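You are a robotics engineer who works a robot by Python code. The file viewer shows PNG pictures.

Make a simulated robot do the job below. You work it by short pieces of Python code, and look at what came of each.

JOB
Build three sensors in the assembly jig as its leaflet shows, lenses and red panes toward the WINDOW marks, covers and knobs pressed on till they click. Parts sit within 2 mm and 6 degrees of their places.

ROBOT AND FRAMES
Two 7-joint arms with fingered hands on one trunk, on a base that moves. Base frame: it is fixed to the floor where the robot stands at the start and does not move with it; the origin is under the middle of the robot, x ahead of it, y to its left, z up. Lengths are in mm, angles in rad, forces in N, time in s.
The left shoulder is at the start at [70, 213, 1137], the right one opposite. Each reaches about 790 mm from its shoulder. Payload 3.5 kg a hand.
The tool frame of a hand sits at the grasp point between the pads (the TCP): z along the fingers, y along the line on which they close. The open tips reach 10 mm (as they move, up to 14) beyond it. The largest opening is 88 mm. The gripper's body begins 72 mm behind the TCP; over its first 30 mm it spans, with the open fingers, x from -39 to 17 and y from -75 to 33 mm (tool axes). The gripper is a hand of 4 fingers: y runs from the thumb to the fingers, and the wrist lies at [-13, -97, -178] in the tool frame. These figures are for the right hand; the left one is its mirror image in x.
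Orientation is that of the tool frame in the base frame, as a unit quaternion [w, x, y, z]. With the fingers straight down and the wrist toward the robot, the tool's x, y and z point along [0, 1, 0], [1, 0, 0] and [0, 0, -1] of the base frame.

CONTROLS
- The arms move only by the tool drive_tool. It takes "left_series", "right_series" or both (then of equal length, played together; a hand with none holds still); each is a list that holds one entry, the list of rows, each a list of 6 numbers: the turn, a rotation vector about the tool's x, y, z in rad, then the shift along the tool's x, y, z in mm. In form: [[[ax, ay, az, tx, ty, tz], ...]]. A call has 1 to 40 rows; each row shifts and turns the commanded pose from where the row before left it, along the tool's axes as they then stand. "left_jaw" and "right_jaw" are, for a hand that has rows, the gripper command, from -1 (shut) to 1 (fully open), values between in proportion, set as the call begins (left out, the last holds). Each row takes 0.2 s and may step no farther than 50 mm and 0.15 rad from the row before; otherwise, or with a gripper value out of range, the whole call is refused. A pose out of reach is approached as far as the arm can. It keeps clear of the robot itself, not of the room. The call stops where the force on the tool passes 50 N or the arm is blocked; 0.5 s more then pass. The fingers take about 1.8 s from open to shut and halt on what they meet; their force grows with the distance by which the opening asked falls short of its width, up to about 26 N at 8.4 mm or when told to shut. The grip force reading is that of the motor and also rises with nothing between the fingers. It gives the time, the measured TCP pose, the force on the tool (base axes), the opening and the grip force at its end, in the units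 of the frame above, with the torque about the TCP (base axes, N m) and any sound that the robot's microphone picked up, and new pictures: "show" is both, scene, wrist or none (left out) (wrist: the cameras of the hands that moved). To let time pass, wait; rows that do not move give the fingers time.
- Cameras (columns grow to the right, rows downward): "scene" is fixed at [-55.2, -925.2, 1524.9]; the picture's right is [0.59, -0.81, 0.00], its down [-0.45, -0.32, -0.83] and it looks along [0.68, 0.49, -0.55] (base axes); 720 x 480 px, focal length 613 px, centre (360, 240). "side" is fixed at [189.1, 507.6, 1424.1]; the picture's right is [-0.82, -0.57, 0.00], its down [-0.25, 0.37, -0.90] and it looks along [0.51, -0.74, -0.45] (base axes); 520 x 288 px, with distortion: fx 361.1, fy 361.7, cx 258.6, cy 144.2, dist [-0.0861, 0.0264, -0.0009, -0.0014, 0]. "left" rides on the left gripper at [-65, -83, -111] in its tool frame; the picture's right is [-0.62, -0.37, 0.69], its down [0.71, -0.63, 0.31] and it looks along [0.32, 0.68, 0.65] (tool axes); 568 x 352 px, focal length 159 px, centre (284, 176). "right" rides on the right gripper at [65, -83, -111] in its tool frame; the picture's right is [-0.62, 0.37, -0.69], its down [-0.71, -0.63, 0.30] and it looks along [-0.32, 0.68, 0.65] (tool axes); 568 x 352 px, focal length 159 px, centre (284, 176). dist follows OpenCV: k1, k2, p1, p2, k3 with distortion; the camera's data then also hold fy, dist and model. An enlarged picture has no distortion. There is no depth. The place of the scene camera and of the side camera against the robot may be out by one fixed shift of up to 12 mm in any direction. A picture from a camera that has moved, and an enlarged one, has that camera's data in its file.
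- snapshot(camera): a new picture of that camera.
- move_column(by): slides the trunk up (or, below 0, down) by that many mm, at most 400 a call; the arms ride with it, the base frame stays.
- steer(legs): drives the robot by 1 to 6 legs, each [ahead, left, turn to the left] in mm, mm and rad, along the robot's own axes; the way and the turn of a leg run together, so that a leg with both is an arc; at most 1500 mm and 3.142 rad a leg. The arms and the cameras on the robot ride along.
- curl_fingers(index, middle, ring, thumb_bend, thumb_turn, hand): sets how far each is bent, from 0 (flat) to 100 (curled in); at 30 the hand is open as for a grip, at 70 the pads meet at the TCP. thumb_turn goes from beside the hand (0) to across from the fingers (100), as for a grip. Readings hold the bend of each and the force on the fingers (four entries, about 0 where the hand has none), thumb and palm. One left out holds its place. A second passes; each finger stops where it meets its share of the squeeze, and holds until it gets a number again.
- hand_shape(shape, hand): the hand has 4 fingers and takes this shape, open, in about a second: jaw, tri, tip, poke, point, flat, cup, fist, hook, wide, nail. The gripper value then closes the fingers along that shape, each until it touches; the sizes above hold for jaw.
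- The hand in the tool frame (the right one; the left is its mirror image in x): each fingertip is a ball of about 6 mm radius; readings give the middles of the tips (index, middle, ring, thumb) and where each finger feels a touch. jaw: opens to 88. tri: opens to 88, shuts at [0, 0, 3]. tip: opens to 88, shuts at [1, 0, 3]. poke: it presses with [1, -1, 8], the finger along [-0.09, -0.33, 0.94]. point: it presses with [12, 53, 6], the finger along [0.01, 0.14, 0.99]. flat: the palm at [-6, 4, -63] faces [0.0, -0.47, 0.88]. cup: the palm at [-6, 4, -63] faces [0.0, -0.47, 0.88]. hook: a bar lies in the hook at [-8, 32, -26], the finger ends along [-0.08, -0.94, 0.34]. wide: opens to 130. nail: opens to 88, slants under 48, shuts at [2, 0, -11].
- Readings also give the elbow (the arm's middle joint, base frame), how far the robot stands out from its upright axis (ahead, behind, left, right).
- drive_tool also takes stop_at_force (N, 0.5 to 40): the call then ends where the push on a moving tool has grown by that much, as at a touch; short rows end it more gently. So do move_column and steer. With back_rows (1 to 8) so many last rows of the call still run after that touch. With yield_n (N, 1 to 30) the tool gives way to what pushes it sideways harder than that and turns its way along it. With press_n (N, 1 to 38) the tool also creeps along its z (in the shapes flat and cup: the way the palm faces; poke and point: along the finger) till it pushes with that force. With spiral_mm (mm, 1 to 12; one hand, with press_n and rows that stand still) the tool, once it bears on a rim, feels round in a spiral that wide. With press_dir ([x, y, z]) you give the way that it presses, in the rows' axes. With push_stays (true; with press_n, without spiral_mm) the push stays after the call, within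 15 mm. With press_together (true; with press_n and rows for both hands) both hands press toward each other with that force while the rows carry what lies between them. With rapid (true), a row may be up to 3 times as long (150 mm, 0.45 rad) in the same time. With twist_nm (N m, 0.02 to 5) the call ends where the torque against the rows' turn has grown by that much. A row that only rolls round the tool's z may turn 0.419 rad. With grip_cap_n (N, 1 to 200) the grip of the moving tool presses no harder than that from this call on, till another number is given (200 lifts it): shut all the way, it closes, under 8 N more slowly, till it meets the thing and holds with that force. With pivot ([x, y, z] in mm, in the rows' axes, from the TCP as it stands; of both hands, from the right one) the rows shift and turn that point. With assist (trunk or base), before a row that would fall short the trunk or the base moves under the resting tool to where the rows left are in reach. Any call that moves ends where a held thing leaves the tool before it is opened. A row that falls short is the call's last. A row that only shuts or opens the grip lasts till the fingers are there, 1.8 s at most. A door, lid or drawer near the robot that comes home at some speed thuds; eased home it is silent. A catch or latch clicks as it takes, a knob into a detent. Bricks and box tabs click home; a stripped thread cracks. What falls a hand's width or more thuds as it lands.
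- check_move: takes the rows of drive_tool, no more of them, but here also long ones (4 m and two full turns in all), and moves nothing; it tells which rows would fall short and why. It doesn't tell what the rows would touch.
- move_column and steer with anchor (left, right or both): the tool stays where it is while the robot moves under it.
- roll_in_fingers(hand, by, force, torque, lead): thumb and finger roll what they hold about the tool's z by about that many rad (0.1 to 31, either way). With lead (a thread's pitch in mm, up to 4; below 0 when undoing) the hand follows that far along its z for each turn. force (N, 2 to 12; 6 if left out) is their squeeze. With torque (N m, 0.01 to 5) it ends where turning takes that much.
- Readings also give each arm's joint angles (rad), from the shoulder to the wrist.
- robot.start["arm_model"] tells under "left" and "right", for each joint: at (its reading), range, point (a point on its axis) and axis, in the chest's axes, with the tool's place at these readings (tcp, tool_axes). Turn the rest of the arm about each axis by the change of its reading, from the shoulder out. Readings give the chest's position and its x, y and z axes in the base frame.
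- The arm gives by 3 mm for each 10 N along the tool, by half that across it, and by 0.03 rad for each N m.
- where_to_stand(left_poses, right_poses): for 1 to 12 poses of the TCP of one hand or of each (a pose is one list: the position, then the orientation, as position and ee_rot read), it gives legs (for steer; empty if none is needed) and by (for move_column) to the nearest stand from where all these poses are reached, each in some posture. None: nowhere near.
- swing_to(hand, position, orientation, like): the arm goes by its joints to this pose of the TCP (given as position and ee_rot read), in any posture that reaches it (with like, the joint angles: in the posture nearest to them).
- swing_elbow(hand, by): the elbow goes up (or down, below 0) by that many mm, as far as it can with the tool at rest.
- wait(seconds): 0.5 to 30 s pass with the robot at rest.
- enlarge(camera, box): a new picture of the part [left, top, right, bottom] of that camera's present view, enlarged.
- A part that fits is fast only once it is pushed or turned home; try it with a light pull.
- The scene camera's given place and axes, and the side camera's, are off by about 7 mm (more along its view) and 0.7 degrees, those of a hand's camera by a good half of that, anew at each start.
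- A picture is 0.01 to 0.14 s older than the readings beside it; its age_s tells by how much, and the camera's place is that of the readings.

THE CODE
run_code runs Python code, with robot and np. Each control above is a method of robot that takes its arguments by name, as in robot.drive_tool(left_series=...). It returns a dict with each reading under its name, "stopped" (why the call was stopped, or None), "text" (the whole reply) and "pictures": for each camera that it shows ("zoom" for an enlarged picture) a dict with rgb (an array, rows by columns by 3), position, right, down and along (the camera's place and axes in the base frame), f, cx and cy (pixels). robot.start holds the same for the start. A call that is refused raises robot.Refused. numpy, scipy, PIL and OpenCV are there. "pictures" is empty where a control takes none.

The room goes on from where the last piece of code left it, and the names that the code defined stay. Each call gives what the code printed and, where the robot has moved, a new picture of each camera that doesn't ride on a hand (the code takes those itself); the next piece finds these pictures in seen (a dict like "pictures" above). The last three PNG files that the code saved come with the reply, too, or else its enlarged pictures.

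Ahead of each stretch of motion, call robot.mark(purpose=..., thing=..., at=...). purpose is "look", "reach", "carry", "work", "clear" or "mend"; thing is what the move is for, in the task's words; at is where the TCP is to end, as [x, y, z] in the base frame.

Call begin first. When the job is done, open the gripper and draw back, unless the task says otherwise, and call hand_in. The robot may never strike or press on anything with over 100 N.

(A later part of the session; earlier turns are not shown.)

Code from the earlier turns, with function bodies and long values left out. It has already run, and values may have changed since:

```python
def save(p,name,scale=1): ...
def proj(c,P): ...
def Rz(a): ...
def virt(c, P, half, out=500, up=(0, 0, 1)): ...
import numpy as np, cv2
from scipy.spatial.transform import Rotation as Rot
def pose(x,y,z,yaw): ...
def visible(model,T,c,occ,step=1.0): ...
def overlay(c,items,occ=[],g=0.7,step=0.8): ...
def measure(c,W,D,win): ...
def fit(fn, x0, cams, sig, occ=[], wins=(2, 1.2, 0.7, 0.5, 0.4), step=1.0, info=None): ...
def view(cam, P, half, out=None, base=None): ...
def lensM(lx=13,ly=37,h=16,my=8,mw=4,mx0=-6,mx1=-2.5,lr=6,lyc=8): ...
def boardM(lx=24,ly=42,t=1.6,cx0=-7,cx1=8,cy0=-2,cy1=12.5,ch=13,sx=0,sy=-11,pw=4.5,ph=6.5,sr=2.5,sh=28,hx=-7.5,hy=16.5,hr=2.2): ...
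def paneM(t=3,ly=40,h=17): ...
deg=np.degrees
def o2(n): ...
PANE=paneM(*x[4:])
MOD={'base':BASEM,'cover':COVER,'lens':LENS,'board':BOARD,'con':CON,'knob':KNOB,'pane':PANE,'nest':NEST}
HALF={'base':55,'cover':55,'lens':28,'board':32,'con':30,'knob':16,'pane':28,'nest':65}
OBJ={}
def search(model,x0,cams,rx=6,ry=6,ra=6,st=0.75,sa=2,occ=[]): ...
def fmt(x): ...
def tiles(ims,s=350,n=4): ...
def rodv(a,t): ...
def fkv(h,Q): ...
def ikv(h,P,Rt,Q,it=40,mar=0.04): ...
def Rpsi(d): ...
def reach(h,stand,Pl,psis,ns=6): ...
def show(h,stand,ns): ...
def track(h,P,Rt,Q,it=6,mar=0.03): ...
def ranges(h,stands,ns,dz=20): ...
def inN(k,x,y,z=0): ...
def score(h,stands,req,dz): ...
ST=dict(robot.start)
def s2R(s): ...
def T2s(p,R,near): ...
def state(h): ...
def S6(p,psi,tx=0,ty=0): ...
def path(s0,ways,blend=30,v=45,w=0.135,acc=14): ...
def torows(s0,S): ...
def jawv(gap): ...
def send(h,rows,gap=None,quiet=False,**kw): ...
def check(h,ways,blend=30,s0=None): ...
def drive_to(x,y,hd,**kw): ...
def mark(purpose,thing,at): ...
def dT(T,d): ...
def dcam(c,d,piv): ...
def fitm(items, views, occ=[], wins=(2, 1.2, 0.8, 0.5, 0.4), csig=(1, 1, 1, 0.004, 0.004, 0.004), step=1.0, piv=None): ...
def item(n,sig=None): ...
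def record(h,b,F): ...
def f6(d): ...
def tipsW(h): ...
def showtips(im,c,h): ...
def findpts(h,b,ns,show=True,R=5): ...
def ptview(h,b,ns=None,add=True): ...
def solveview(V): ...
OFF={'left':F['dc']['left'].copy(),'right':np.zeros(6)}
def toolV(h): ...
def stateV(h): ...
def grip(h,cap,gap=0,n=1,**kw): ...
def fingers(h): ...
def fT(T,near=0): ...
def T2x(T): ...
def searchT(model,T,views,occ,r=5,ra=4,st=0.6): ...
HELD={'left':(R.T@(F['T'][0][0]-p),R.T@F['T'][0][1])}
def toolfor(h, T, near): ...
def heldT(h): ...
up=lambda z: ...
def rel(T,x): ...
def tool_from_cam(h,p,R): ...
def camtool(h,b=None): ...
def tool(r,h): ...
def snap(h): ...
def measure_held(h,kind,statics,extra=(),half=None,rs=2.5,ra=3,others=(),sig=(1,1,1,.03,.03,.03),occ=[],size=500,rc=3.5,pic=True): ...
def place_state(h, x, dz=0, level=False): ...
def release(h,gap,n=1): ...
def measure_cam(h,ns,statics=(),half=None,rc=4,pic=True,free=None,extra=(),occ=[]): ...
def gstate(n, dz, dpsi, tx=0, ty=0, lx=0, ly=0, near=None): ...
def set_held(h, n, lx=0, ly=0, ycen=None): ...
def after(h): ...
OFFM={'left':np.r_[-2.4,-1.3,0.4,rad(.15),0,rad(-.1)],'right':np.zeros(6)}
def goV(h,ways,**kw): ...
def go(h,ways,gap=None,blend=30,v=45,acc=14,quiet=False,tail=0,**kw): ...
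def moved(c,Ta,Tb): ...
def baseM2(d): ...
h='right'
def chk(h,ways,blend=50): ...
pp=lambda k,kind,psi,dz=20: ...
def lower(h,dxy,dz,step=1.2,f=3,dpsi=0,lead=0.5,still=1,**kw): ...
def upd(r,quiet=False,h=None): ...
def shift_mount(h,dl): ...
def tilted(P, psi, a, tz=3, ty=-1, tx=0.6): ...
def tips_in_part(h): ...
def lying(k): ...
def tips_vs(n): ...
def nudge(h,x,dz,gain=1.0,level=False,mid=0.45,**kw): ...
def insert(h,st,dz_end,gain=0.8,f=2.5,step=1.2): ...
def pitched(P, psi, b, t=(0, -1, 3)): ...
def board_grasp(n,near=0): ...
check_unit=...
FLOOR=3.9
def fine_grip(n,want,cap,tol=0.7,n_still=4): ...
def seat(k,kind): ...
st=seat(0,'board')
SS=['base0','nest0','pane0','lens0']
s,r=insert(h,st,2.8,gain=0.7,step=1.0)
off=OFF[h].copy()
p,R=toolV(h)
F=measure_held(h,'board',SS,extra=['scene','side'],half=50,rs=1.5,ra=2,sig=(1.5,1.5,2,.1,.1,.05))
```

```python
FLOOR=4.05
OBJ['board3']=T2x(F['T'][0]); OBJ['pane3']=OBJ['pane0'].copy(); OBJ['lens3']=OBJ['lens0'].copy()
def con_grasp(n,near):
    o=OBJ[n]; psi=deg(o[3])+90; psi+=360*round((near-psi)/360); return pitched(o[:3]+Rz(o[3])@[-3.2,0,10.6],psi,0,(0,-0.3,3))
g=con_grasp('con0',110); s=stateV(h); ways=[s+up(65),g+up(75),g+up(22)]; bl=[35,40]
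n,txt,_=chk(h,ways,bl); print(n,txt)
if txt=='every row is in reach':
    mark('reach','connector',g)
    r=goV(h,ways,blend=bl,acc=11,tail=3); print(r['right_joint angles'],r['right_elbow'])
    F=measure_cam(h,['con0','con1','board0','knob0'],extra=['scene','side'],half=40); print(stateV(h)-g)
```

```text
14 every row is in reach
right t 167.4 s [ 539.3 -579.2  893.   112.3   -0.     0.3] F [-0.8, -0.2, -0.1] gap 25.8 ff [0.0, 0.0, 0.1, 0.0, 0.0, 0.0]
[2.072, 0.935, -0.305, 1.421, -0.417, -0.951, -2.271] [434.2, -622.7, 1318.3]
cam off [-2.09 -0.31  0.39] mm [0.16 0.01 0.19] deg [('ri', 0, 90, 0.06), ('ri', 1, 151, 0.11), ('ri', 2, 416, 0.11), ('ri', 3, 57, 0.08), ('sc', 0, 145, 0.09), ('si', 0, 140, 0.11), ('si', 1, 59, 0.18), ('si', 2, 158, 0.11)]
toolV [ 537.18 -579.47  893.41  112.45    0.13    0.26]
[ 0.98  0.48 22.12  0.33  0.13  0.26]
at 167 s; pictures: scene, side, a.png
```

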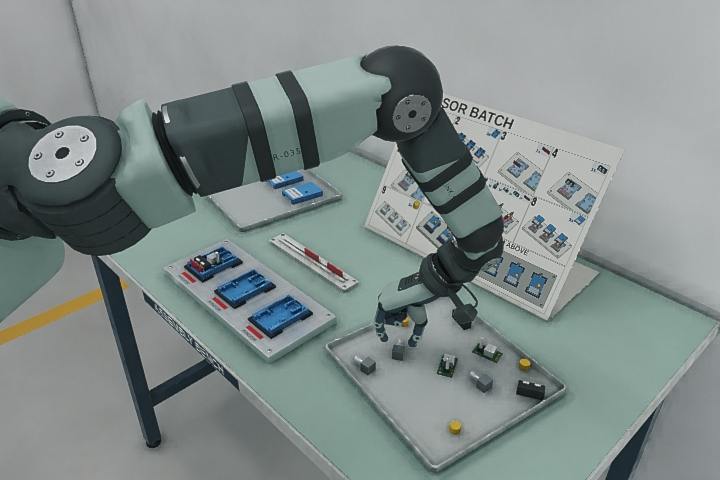

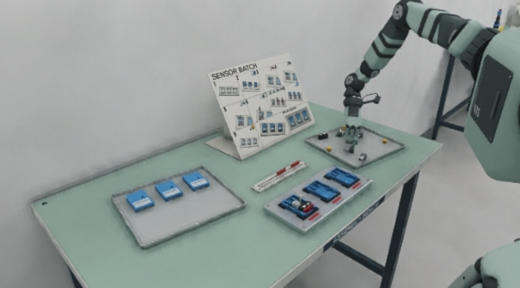

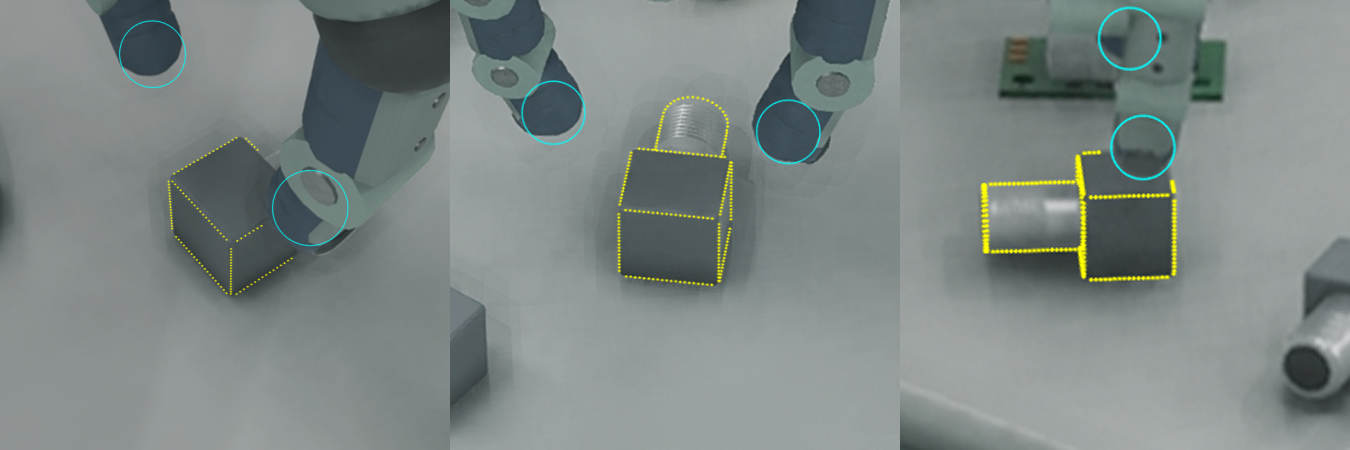

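```python
def con_grasp(n,near):
    o=OBJ[n]; psi=deg(o[3])+90; psi+=360*round((near-psi)/360); return pitched(o[:3]+Rz(o[3])@[-2.6,0,10.4],psi,0,(0,-0.3,3))
g=con_grasp('con0',110)
r=goV(h,[g+up(11),g],acc=5,v=8,blend=5,tail=2)
F=measure_cam(h,['con0','con1','board0'],half=30,pic=False); tips_vs('con0')
r=fine_grip('con0',[-2.6,-0.8,10.4],6,tol=1.1,n_still=8)
st=seat(0,'con'); t=toolfor(h,pose(*st),80); s=stateV(h); mark('carry','connector',t)
ways=[s+up(75),t+up(55),t+up(16)]; bl=[35,25]
n,txt,_=chk(h,ways,bl); print(n,txt)
if txt=='every row is in reach':
    r=goV(h,ways,blend=bl,v=38,acc=9,tail=3); print(r['right_fingertips'])
    if not r['stopped']:
        SS=['base0','nest0','pane3','lens3','board3']
        F=measure_held(h,'con',SS,extra=['scene','side'],half=50,ra=6,sig=(1.5,1.5,1.5,.08,.08,.08)); print('rel',fT(rel(F['T'][0],st))); tips_in_part(h)
```

```text
right t 168.7 s [ 539.2 -581.2  870.2  112.3   -0.    -0.4] F [-0.9, -0.3, 0.0] gap 25.8 ff [0.1, 0.1, 0.0, 0.0, 0.0, 0.0]
cam off [-2.85  1.19  0.98] mm [ 0.14 -0.09  0.14] deg [('ri', 0, 84, 0.07), ('ri', 1, 149, 0.1), ('ri', 2, 408, 0.08)]
toolV [ 536.35 -580.    871.15  112.44    0.14   -0.45]
tips in part frame [[-2.5, 21.1, 9.5], [-3.0, -20.3, 11.1]]
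pinch error [-0.16  1.19 -0.13]
right t 171.1 s [ 539.3 -581.3  870.2  112.3   -0.    -0.4] F [0.1, 0.11, 0.32] gap 10.5 ff [6.0, 0.0, 0.0, 0.0, 5.9, 0.0]
tips [[0.0, 11.5, 4.0], [-6.5, -1.7, -48.7], [-21.6, -3.7, -54.5], [-0.6, -15.2, 2.6]]
predicted in hand [-2.97 -1.06 13.49]
14 every row is in reach
right t 176.0 s [ 554.6 -186.9  900.8   79.1   -0.4   -0.3] F [-0.9, -1.1, -0.4] gap 10.5 ff [5.9, 0.1, 0.0, 0.0, 5.9, 0.0]
[[0.0, 11.5, 4.0], [-6.5, -1.7, -48.7], [-21.6, -3.7, -54.5], [-0.6, -15.2, 2.6]]
cam off [-0.56  0.01  0.67] mm [-0.02 -0.13 -0.19] deg [('ri', 0, 64, 0.09), ('ri', 1, 556, 0.07), ('ri', 2, 100, 0.16), ('ri', 4, 202, 0.11), ('ri', 5, 311, 0.13), ('sc', 0, 85, 0.08), ('sc', 1, 522, 0.15), ('sc', 2, 168, 0.06), ('sc', 3, 45, 0.1), ('sc', 4, 143, 0.13), ('sc', 5, 201, 0.14), ('si', 0, 65, 0.1), ('si', 1, 481, 0.26), ('si', 2, 157, 0.11), ('si', 3, 67, 0.07), ('si', 4, 137, 0.15), ('si', 5, 175, 0.12)]
toolV [ 554.06 -186.92  901.46   78.86   -0.4    -0.45] in hand [-2.61 -1.09 13.14] change [ 0.36 -0.03 -0.36] [ 1.3   1.56 -0.31] sd [0.08 0.14 0.08]
rel [ 0.8   0.6  14.38] yaw -0.19 tilt [1.52 1.55]
tips in part: index [-2.95 12.39  9.31] thumb [ -2.38 -14.33  10.15] bend [64.0, 100.0, 100.0, 63.0, 100.0]
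at 176 s; pictures: scene, side, a.png
```

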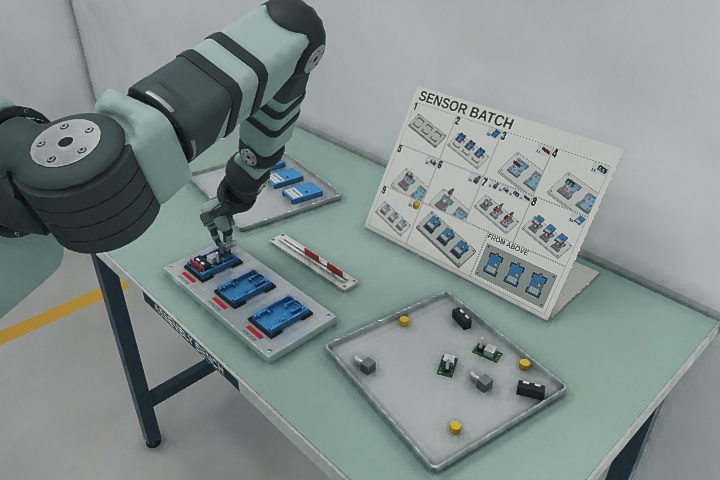

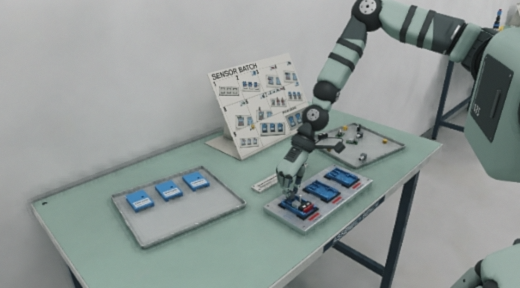

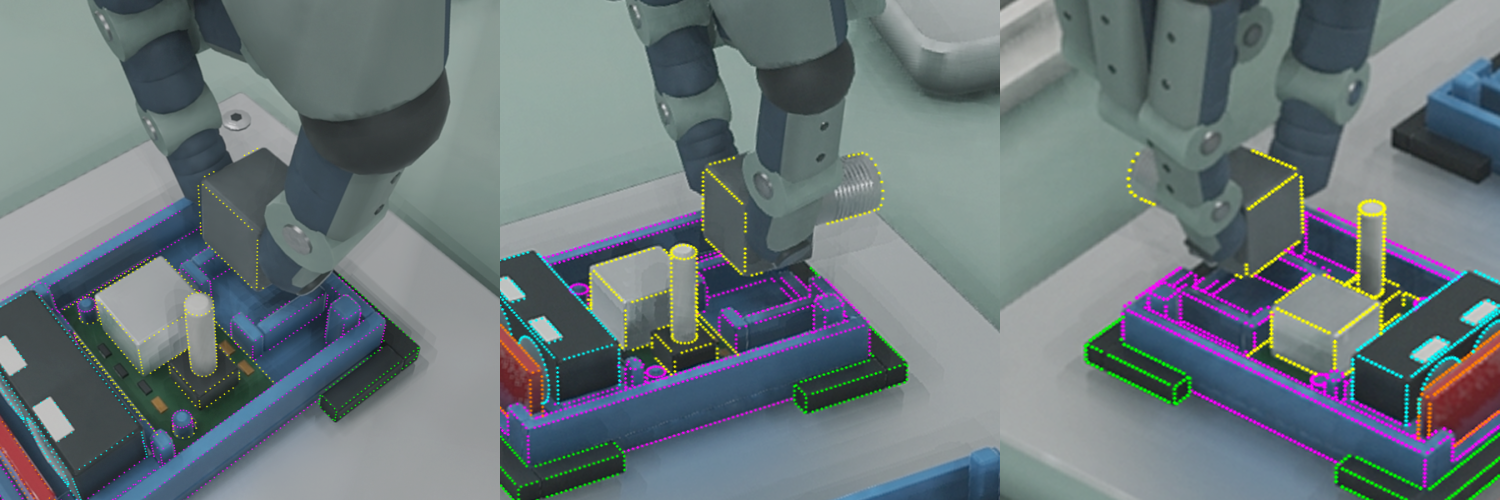

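```python
def measure_held(h,kind,statics,extra=('scene','side'),half=50,rs=2.5,ra=3,others=(),sig=(1,1,1,.03,.03,.03),occ=[],size=480,rc=3.5,pic=True,loose=True,show=None):
    b=snap(h); T=heldT(h); M=MOD[kind]; fg=[fingers(h)]+list(occ)
    n0=statics[0]; cen=(T[0]+OBJ[n0][:3]+[0,0,8])/2 if np.linalg.norm(T[0]-OBJ[n0][:3])<60 else T[0]
    vs=[view(h,cen,half,base=b)]+[view(h,OBJ[n][:3],HALF[n[:-1]],base=b) for n in others]
    ex=[view(c,cen,half) for c in extra]
    al=list(statics)+[o for o in others if o not in statics]
    st_=[item(n,(.6,.6,.03,1e-4,1e-4,.012) if loose and n in statics and n[:-1]!='nest' else None) for n in al]
    d0=OFF[h].copy(); pv=tool(ST,h)[0]; v0=[dcam(v,d0,pv) for v in vs]
    x=search(MOD[n0[:-1]],OBJ[n0],v0,rc,rc,0,st=.5,occ=fg+[(M,T)]+[item(n)[:2] for n in statics[2:]]); sh=OBJ[n0][:3]-x[:3]; d0[:3]+=sh; v0=[dcam(v,d0,pv) for v in vs]
    fg[0]=(fg[0][0],(fg[0][1][0]+sh,fg[0][1][1]))
    T=(T[0]+sh,T[1]); T=searchT(M,T,[v0[0]],fg+[item(n)[:2] for n in statics],rs,0 if kind=='knob' else ra,.5)
    F=fitm([[M,T,sig]]+st_,v0+ex,occ=fg,wins=(1.5,1,.6,.4),csig=(1.5,1.5,1.5,.004,.004,.004),piv=pv+d0[:3])
    d=F['dc'][h]; OFF[h]=np.r_[d0[:3]+d[:3],(Rot.from_rotvec(d[3:])*Rot.from_rotvec(d0[3:])).as_rotvec()]
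    record(h,b,dict(dc={h:OFF[h]},piv={h:pv}))
    for n,it,Tn in zip(al,st_,F['T'][1:]):
        if it[2] is not None:
            x=T2x(Tn); x[3]+=2*np.pi*round((OBJ[n][3]-x[3])/2/np.pi)
            if np.linalg.norm(x[:2]-OBJ[n][:2])>.3: print(n,'moved',(x[:2]-OBJ[n][:2]).round(2))
            OBJ[n]=x
    p,R=toolV(h); Tn=F['T'][0]; old=HELD[h]; HELD[h]=(R.T@(Tn[0]-p),R.T@Tn[1])
    print('cam off',f6(OFF[h]),'fit',[(i[0],i[1],i[2],i[3]) for i in F['inf'] if i[1]<2 and i[2]>30]); print('in hand',HELD[h][0],'change',HELD[h][0]-old[0],deg(Rot.from_matrix(HELD[h][1]@old[1].T).as_rotvec()))
    sh_=[F['views'][0]]+F['views'][len(vs):]
    save(tiles([overlay(v,[(M,Tn),item(n0)[:2]],fg+[item(n)[:2] for n in statics[1:]],step=1.0) for v in sh_],size if len(sh_)>1 else 600,3) if pic else np.zeros((8,8,3),np.uint8),'a.png')
    return F
def relseat(k,kind): e=rel(heldT(h),seat(k,kind)); print('rel',fT(e)); return e
F=measure_held(h,'con',SS,rs=1,ra=2,pic=False); relseat(0,'con')
nudge(h,seat(0,'con'),9.5,0.9,level=True,tail=2)
F=measure_held(h,'con',SS,rs=1.5,ra=2); after(h); relseat(0,'con')
```

```text
base0 moved [0.02 0.34]
board3 moved [-0.07  0.33]
cam off [-0.48  0.42  0.6 ] mm [ 0.  -0.2 -0.1] deg fit [('ri', 0, 64, 0.07), ('ri', 1, 781, 0.07), ('sc', 0, 88, 0.1), ('sc', 1, 588, 0.08), ('si', 0, 67, 0.05), ('si', 1, 556, 0.1)]
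in hand [-2.59 -1.53 13.03] change [ 0.03 -0.43 -0.11] [ 0.31 -0.07  0.64]
rel [ 0.83  0.11 14.44] yaw -1.07 tilt [1.42 1.79]
cmd [-1.13 -0.31 -4.97  1.04  1.54 -1.71]
cam off [-0.46 -0.16 -0.85] mm [-0.01 -0.04  0.12] deg fit [('ri', 0, 59, 0.08), ('ri', 1, 741, 0.08), ('sc', 0, 82, 0.09), ('sc', 1, 547, 0.07), ('si', 0, 73, 0.07), ('si', 1, 503, 0.11)]
in hand [-2.51 -1.58 12.92] change [ 0.08 -0.05 -0.1 ] [ 0.49  0.29 -0.12]
got [-0.59 -0.97 -4.77  1.01  1.14 -1.45] excess [ 0.55 -0.67  0.2  -0.02 -0.4   0.26]
rel [ 0.66 -0.64  9.8 ] yaw 0.07 tilt [0.46 0.94]
at 177 s; pictures: scene, side, a.png
```

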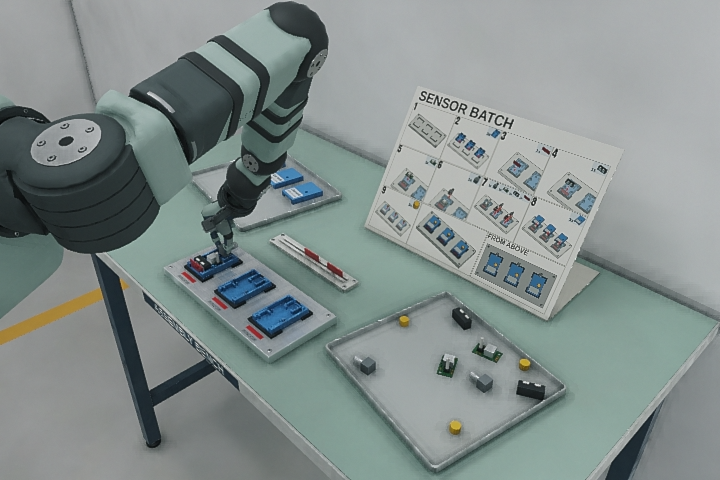

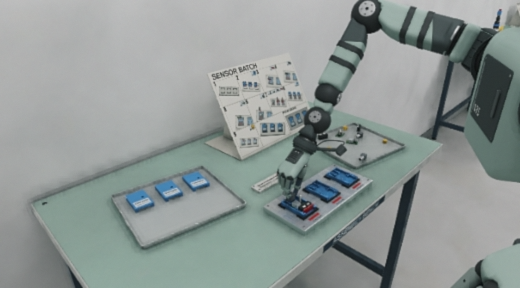

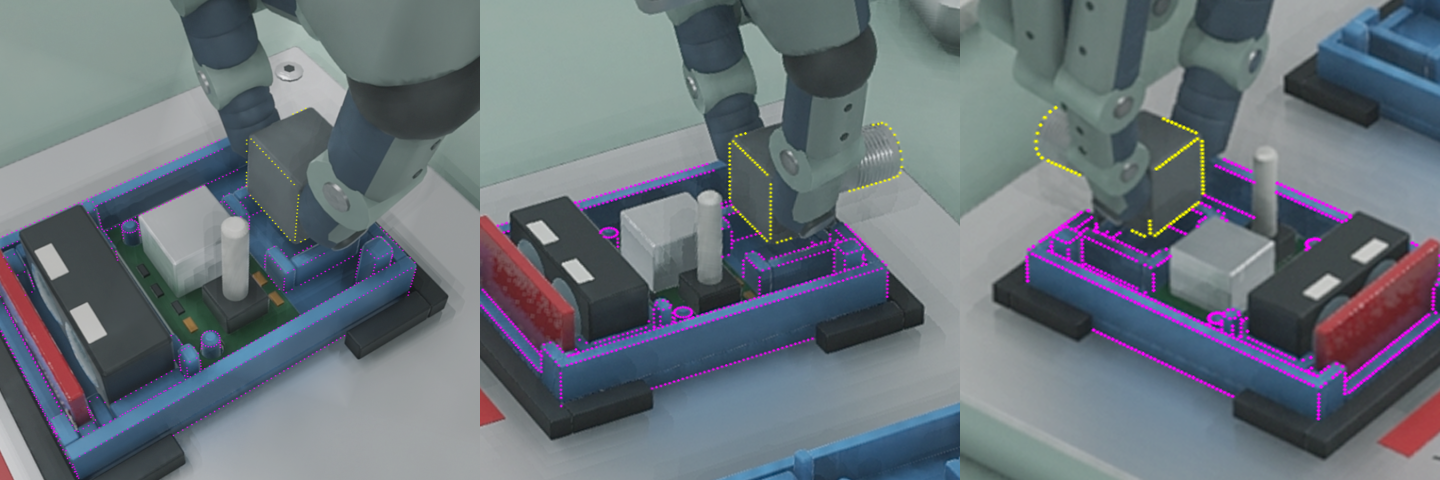

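```python
def insert(h,st,dz_end,gain=0.8,f=2.5,step=1.2,pre=1):
    s=stateV(h); d=place_state(h,st,dz_end)-s; print('cmd',d); s0=state(h)
    a=s0+np.r_[d[:2]*gain,-0.2,d[3],0,0]; n=max(1,int(np.ceil((-d[2]-0.6)/step)))
    S=[a]+[a+up(-0.4)]*pre+[a+up(-0.4+(d[2]+0.6)*(i+1)/n) for i in range(n)]; S+=[S[-1]]
    r=upd(send(h,torows(s0,S),stop_at_force=f),h=h); OFF[h]=(OFF[h]+OFFM[h])/2; return s,r
s,r=insert(h,seat(0,'con'),0.0,gain=0.85)
F=measure_held(h,'con',SS,rs=1.5,ra=2,sig=(1,1,1.5,.08,.08,.04)); print('got',stateV(h)-s); relseat(0,'con')
```

```text
cmd [-0.52  0.75 -9.8  -0.07 -0.   -0.  ]
right t 179.6 s [ 553.2 -186.7  887.9   79.9    0.7   -1.9] F [0.8, 0.1, -0.5] gap 10.5 ff [5.9, 0.0, 0.0, 0.0, 6.0, 0.0]
base0 moved [-0.41 -0.01]
lens3 moved [-0.43 -0.03]
board3 moved [-0.39  0.01]
cam off [-0.93  0.29  0.09] mm [0.02 0.02 0.17] deg fit [('ri', 0, 54, 0.07), ('ri', 1, 644, 0.08), ('sc', 0, 71, 0.09), ('sc', 1, 485, 0.07), ('si', 0, 48, 0.08), ('si', 1, 435, 0.1)]
in hand [-2.82 -1.59 12.88] change [-0.31 -0.01 -0.04] [-0.51 -0.97  0.05]
got [-1.32  1.07 -8.64  0.09 -0.04  0.06]
rel [-0.14  0.23  1.19] yaw 0.07 tilt [-0.45  0.47]
at 180 s; pictures: scene, side, a.png
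```

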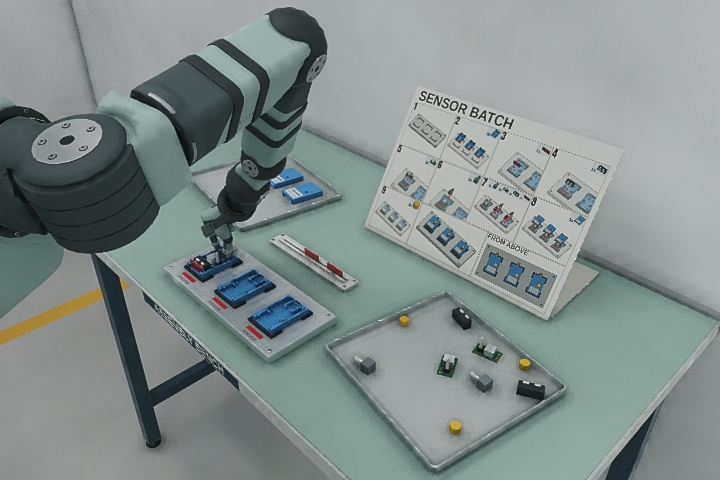

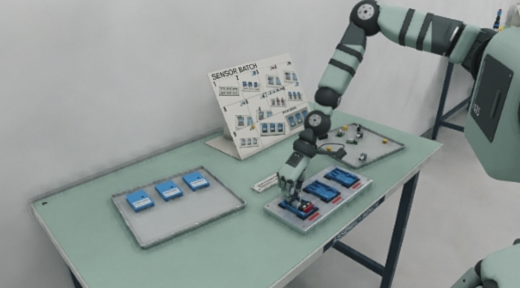

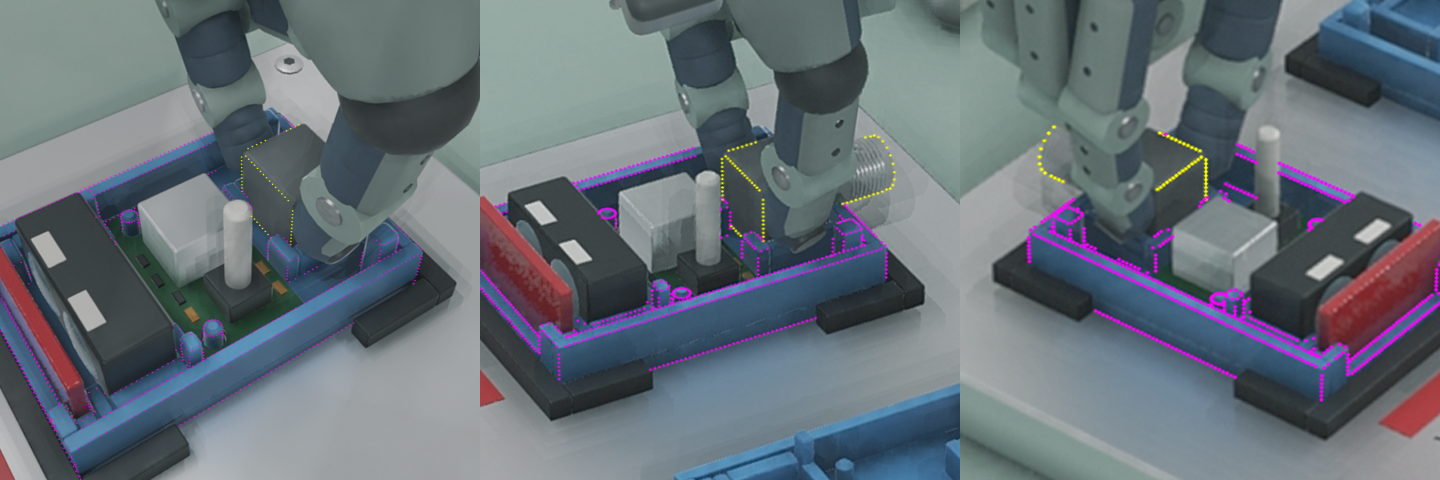

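```python
OBJ['con3']=seat(0,'con')
g=gstate('pane1',14.7,0,0,-1); s=stateV(h); ways=[s+up(55),g+up(60),g+up(22)]; bl=[30,30]
n,txt,_=chk(h,ways,bl); print(n,txt)
def cam_by_points(h,ns):
    b=snap(h); V,ims=ptview(h,b,ns); d,e=solveview(V)
    bad=[n for n,ee in zip(list(V['obs']),np.abs(e.reshape(-1,2)).max(1)) if ee>0.35]
    for n in bad: V['obs'].pop(n)
    if bad: d,e=solveview(V)
    pv=tool(ST,h)[0]; d=d.copy(); d[:3]+=np.cross(d[3:],pv-V['tcp']); OFF[h]=d; print(list(V['obs']),f6(d),np.abs(e).max().round(2))
if txt=='every row is in reach':
    mark('clear','connector',s+up(40)); release(h,22.5)
    mark('reach','red pane',g)
    r=goV(h,ways,blend=bl,acc=11,tail=1)
    r=upd(robot.hand_shape(shape='tri',hand=h),h=h)
    cam_by_points(h,['j1','j2','r1','r2','r3','h1','h2']); print(stateV(h)-g)
    F=check_unit(0,['pane3','lens3','board3','con3'])
```

```text
16 every row is in reach
right t 181.1 s [ 552.9 -186.7  888.1   79.9    0.7   -1.9] F [0.07, 0.06, -0.03] gap 24.8 ff [0.0, 0.0, 0.0, 0.0, 0.0, 0.1]
right t 185.3 s [ 662.4 -310.4  896.9  -11.1    0.2   -0.1] F [-0.2, -0.9, -0.6] gap 23.9 ff [0.0, 0.0, 0.1, 0.0, 0.1, 0.0]
right t 186.2 s [ 662.2 -310.3  897.   -11.1    0.2   -0.1] F [0.0, 0.2, 0.6] gap 80.0 ff [0.1, 0.1, 0.0, 0.0, 0.0, 0.0]
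['r1', 'r2', 'r3', 'h2'] [-1.84  0.94  0.01] mm [0.24 0.18 0.05] deg 0.05
[ 0.35  0.31 20.96  0.06  0.47  0.12]
base0 [-0.4   0.45  0.27] yaw 0.03 tilt [0.01 0.01]
pane3 [-0.02 -0.08  0.22] yaw -0.14 tilt [0.12 0.32]
lens3 [-0.19 -0.35 -0.17] yaw -0.38 tilt [ 0.71 -0.1 ]
board3 [-0.06 -0.05  0.23] yaw -0.05 tilt [ 0.33 -0.23]
con3 [-0.74  0.23  0.12] yaw 0.39 tilt [ 0.88 -0.57]
at 186 s; pictures: scene, side, b.png
```

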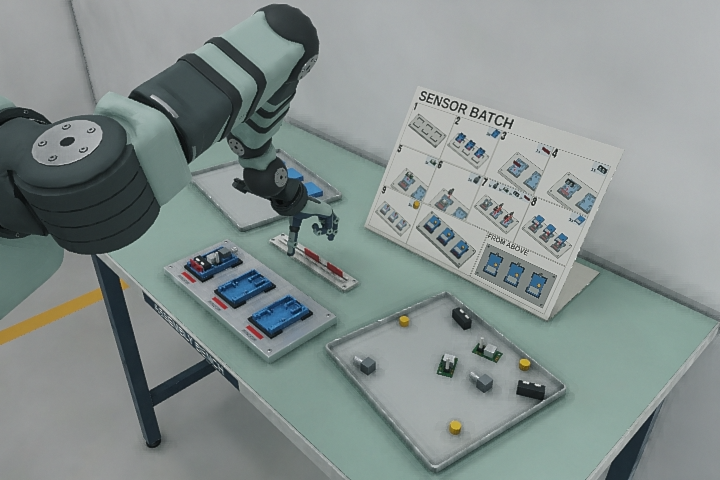

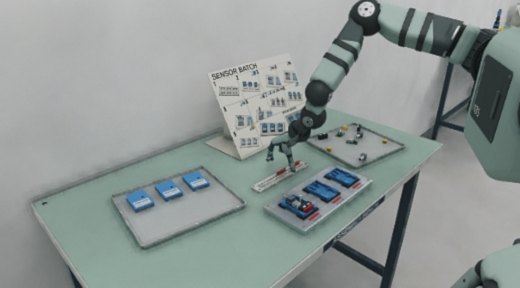

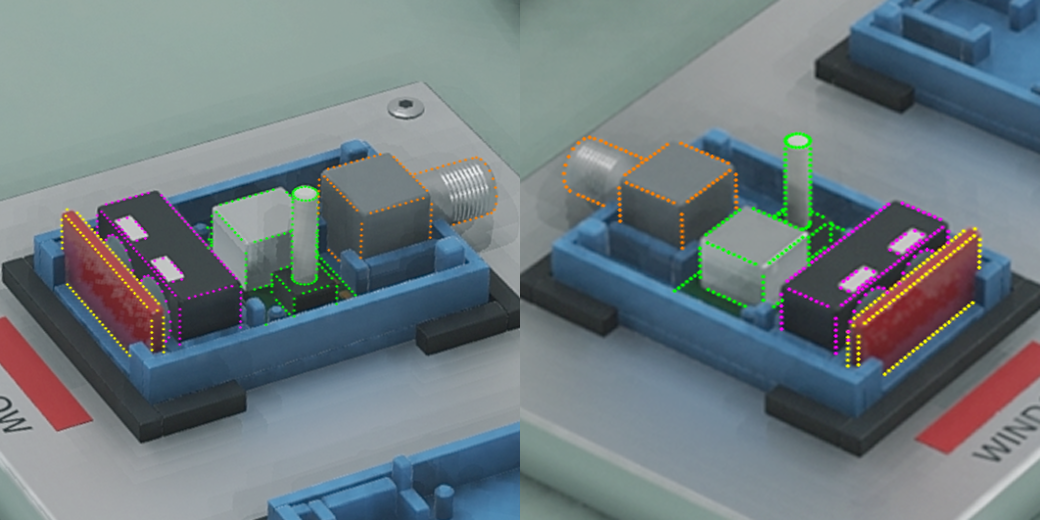

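```python
def do_pane(n,k):
    g=gstate(n,14.7,0,0,-1.3)
    s=stateV(h); r=goV(h,[g+up((s[2]-g[2])*.5),g],gap=18,acc=3,v=3.6,blend=4,tail=1)
    cam_by_points(h,['j1','j2','r1','r2','r3','h2']); print('at grasp',stateV(h)-g,r['right_finger_gap'])
    Tv=toolV(h); r=grip(h,8,n=3); OFF[h][:3]=Tv[0]-tool(ST,h)[0]; set_held(h,n)
    st=seat(k,'pane'); t=toolfor(h,pose(*st),-11); t[3:]+=[1.5,0,0]; mark('carry','red pane',t)
    ways=[stateV(h)+up(52),t+up(48),t+up(14)]; bl=[25,22]; nn,txt,_=chk(h,ways,bl); print(txt)
    if txt!='every row is in reach': return
    r=goV(h,ways,blend=bl,acc=10,tail=3); print(r['right_fingertips'])
    if r['stopped']: return
    F=measure_held(h,'pane',['base%d'%k,'nest%d'%k],ra=6,sig=(1.5,1.5,1.5,.08,.08,.08)); relseat(k,'pane'); return F
F=do_pane('pane1',1)
```

```text
right t 188.3 s [ 662.8 -310.7  876.8  -11.2   -0.2   -0.4] F [-0.5, -0.5, 0.7] gap 17.9 ff [0.0, 0.0, 0.1, 0.0, 0.1, 0.0]
['r1', 'r2', 'r3', 'h2'] [-2.06  0.88  0.1 ] mm [0.16 0.2  0.09] deg 0.05
at grasp [ 0.38 -0.06  0.92  0.05 -0.02 -0.19] 17.9
right t 190.2 s [ 662.7 -310.7  876.8  -11.2   -0.2   -0.4] F [-0.02, -0.05, 0.11] gap 0.0 ff [4.1, 3.6, 0.1, 0.0, 7.9, 0.0]
tips [[7.2, 4.8, 4.3], [-8.4, 4.7, 4.2], [-21.7, -6.2, -52.1], [0.4, -5.7, 2.5]]
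predicted in hand [-0.02 -0.48 15.61]
every row is in reach
right t 193.1 s [ 481.6 -277.3  903.6   -9.5   -0.3   -0.1] F [0.4, 0.8, 0.4] gap 0.0 ff [4.0, 3.8, 0.0, 0.0, 8.0, 0.0]
[[7.2, 4.8, 4.3], [-6.4, 5.2, 4.6], [-21.5, -4.3, -54.9], [0.4, -5.7, 2.5]]
cam off [-2.76  0.74 -0.11] mm [-0.06 -0.12  0.13] deg fit [('ri', 0, 68, 0.04), ('ri', 1, 649, 0.09), ('sc', 0, 78, 0.09), ('sc', 1, 757, 0.08), ('si', 0, 54, 0.07), ('si', 1, 691, 0.09)]
in hand [-1.66 -1.42 15.98] change [-1.65 -0.94  0.37] [ 1.33 -1.52  1.56]
rel [-0.93 -2.2  13.56] yaw -0.30 tilt [1.18 1.84]
at 193 s; pictures: scene, side, a.png
```

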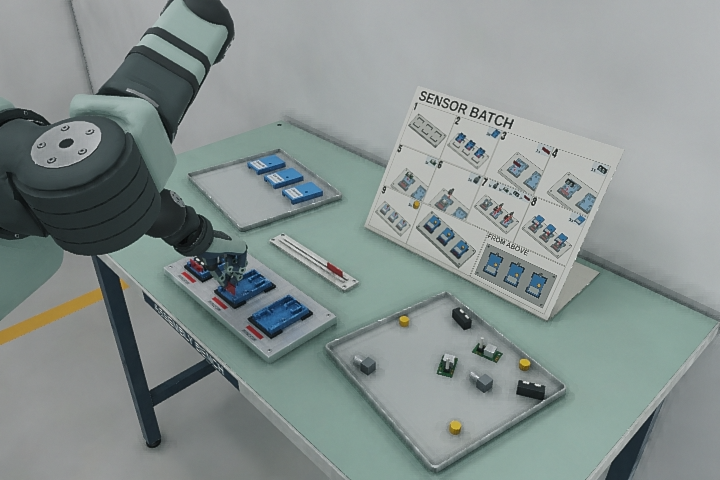

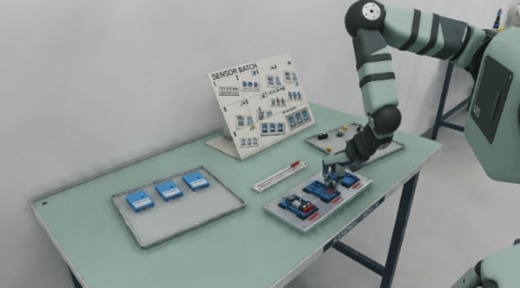

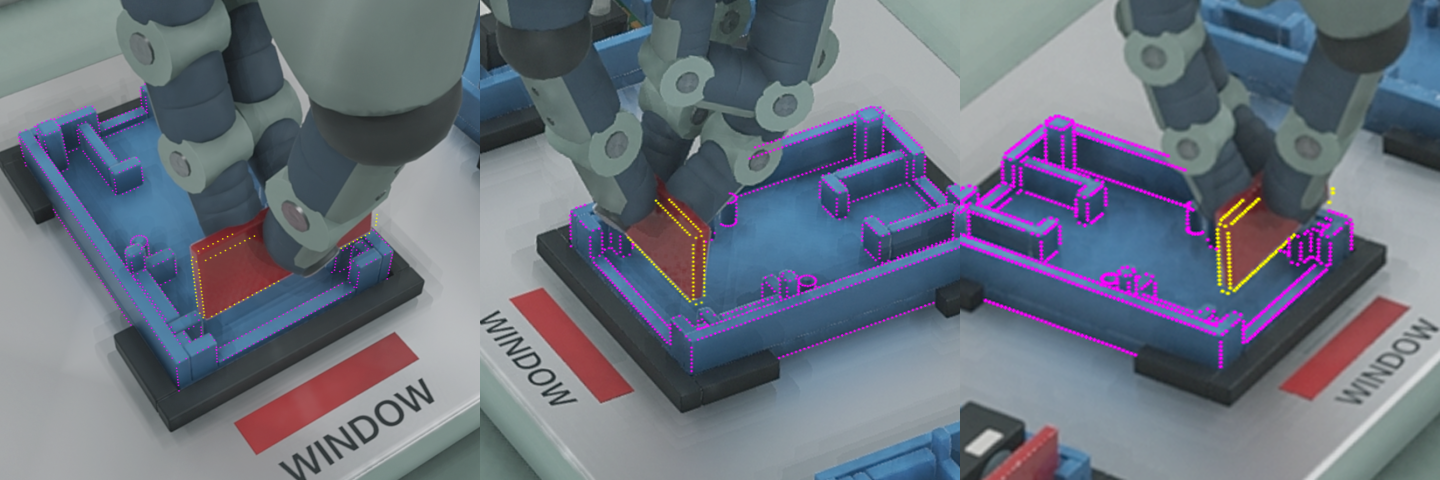

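```python
def edge_score(model,T,views,occ):
    sc=0;n=0
    for c in views:
        _,_,W,D=visible(model,T,c,occ,1.0)
        if not len(W): continue
        q,nn,mm,w=measure(c,W,D,0.6); e=np.abs(((proj(c,W)-q)*nn).sum(1)*mm); sc+=(w*np.exp(-(e/.2)**2)).sum(); n+=len(W)
    return sc/max(n,1)
def multistart(kind,F,statics,tx=(-9,-6,-3,0,3,6,9),ty=(0,),pivots=(0,8,16)):
    T=F['T'][0]; M=MOD[kind]; occ=[fingers(h)]+[item(n)[:2] for n in statics]; out=[]
    for a in tx:
        for b in ty:
            for pz in (pivots if (a or b) else (0,)):
                R=T[1]@Rot.from_euler('yx',[a,-b],degrees=True).as_matrix(); T0=(T[0]+T[1]@[0,0,pz]-R@[0,0,pz],R)
                G=fitm([[M,T0,(1.5,1.5,1.5,.1,.1,.08)]],F['views'],occ=occ,wins=(1.2,.7,.45),csig=None); out.append((edge_score(M,G['T'][0],F['views'],occ),G['T'][0]))
    out.sort(key=lambda t:-t[0]); return out,occ
out,occ=multistart('pane',F,['base1'],tx=(0,3,6,9),pivots=(0,8))
for sc,T in out[:5]: print(round(sc,3),fT(rel(T,seat(1,'pane'))))
T=out[0][1]; cen=T[0]+[0,0,8]
save(tiles([overlay(virt(v,cen,26,600),[(PANE,T)],occ,step=1.5) for v in F['views']],600,3),'a.png')
```

```text
0.545 [-2.04 -1.67 15.08] yaw 0.78 tilt [8.58 0.32]
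0.541 [-2.07 -1.66 15.11] yaw 0.82 tilt [8.73 0.27]
0.539 [-1.94 -1.73 14.96] yaw 0.63 tilt [8.27 0.45]
0.534 [-1.73 -1.84 15.12] yaw 0.77 tilt [7.16 1.32]
0.528 [-1.24 -2.85 13.92] yaw -3.38 tilt [9.64 4.73]
at 193 s; pictures: a.png
```

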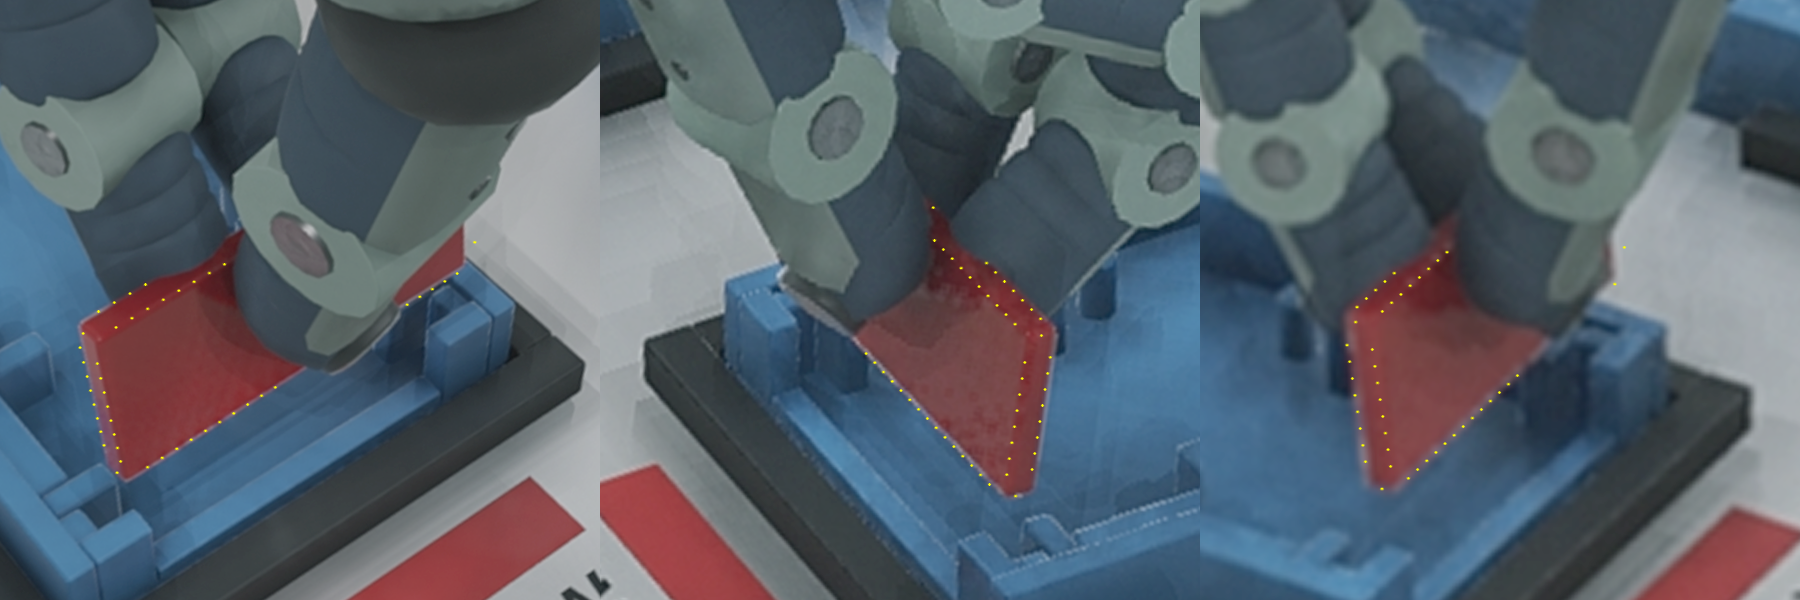

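```python
x,i=fit(lambda x:(paneM(*x[6:]),dT(T,x[:6])),[0]*6+[2.54,40.1,16.7],F['views'],[1,1,1,.05,.05,.05,.2,.3,1],occ=occ,wins=(.9,.7,.5,.4)); print(x,i); T=dT(T,x[:6]); print(fT(rel(T,seat(1,'pane'))))
PANE=MOD['pane']=paneM(2.54,40.05,float(np.clip(x[8],16.4,17.1)))
p,R=toolV(h); HELD[h]=(R.T@(T[0]-p),R.T@T[1]); tips_in_part(h)
nudge(h,seat(1,'pane'),10.2,0.95,level=True,mid=0.3,tail=2)
F=measure_held(h,'pane',['base1','nest1'],rs=1.5,ra=2,sig=(1,1,1,.04,.04,.04),half=42,size=560); after(h); relseat(1,'pane')
```

```text
[ 0.27 -0.01 -0.28 -0.01 -0.03  0.    2.72 39.99 16.88] [('right', 75, 0.08), ('scene', 82, 0.05), ('side', 69, 0.1)]
[-1.78 -1.63 14.8 ] yaw 0.85 tilt [7.09 0.35]
tips in part: index [ 5.57  8.35 11.24] thumb [-5.02  1.47 11.68] bend [70.0, 70.0, 100.0, 70.0, 100.0]
cmd [ 0.22  1.44 -4.44 -0.88 -1.08 -7.03]
cam off [-1.59  1.28  1.14] mm [ 0.05 -0.02  0.21] deg fit [('ri', 0, 75, 0.05), ('ri', 1, 624, 0.09), ('sc', 0, 77, 0.06), ('sc', 1, 626, 0.08), ('si', 0, 72, 0.1), ('si', 1, 582, 0.09)]
in hand [-0.52 -2.13 14.56] change [ 0.57  0.11 -0.18] [-1.52  0.51  0.2 ]
got [ 0.5   1.12 -3.91 -1.   -1.18 -6.7 ] excess [ 0.28 -0.33  0.53 -0.12 -0.1   0.33]
rel [ 0.34  0.16 10.92] yaw -0.24 tilt [-1.22 -0.4 ]
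at 194 s; pictures: scene, side, a.png
```

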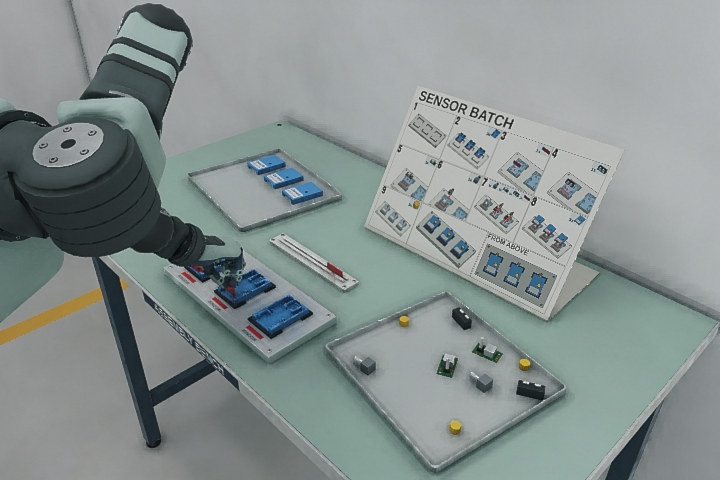

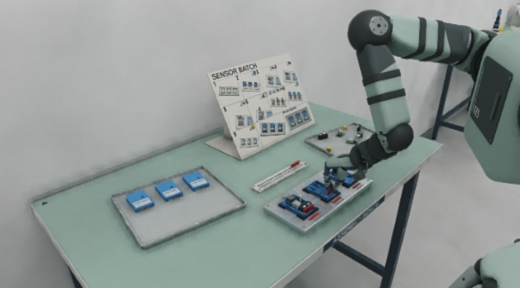

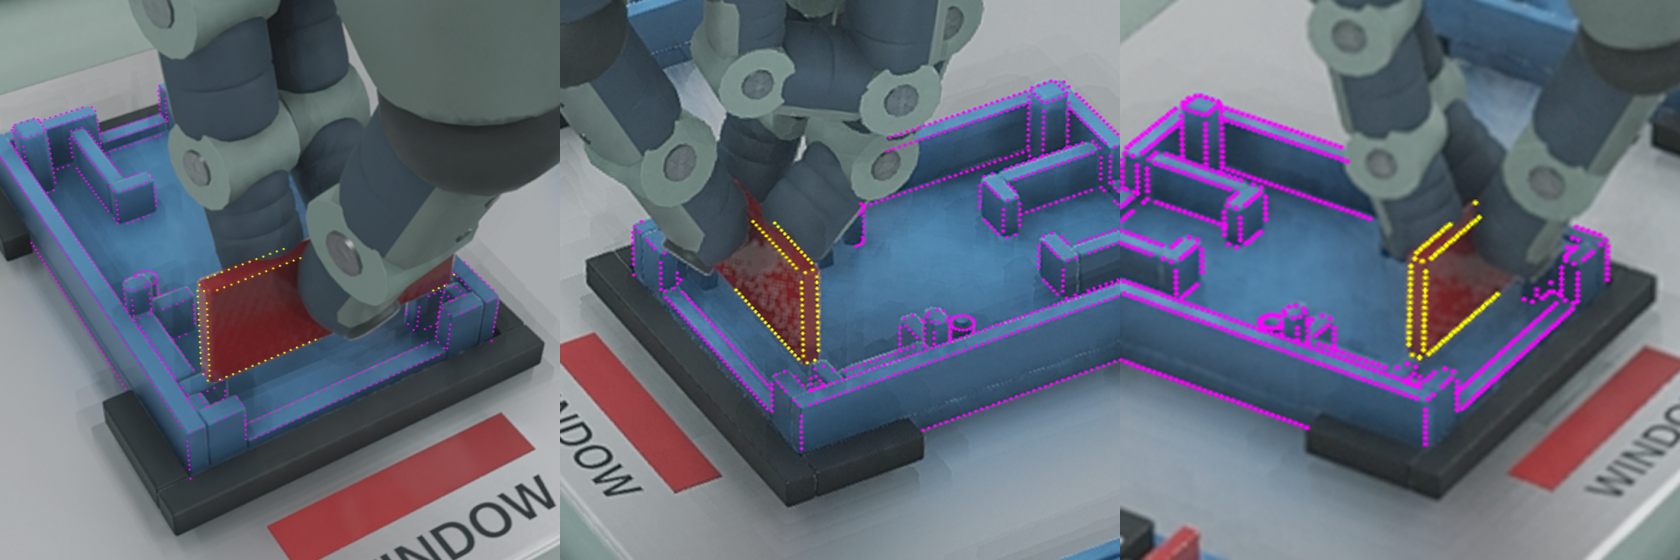

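```python
s,r=insert(h,seat(1,'pane'),-0.3,gain=0.7,pre=0)
F=measure_held(h,'pane',['base1','nest1'],rs=1.5,ra=2,sig=(1,1,1,.05,.05,.04),half=42); print('got',stateV(h)-s); relseat(1,'pane')
```

```text
cmd [ -0.36  -0.1  -11.22   0.24   0.03  -0.01]
right t 196.5 s [ 481.6 -276.   888.6   -9.8   -1.6   -7. ] F [-0.2, -0.3, 1.3] gap 0.0 ff [4.3, 3.9, 0.0, 0.0, 8.3, 0.0]
cam off [-2.28  1.16 -0.24] mm [-0.    0.03  0.04] deg fit [('ri', 0, 38, 0.12), ('ri', 1, 511, 0.09), ('sc', 0, 43, 0.12), ('sc', 1, 537, 0.09), ('si', 0, 42, 0.09), ('si', 1, 481, 0.09)]
in hand [-0.5  -3.56 13.87] change [ 0.02 -1.42 -0.69] [0.51 0.2  3.7 ]
got [ -0.1    0.63 -11.19   0.57  -0.11  -0.05]
rel [-1.42  0.65  0.23] yaw -3.50 tilt [-0.82 -0.83]
at 197 s; pictures: scene, side, a.png
```

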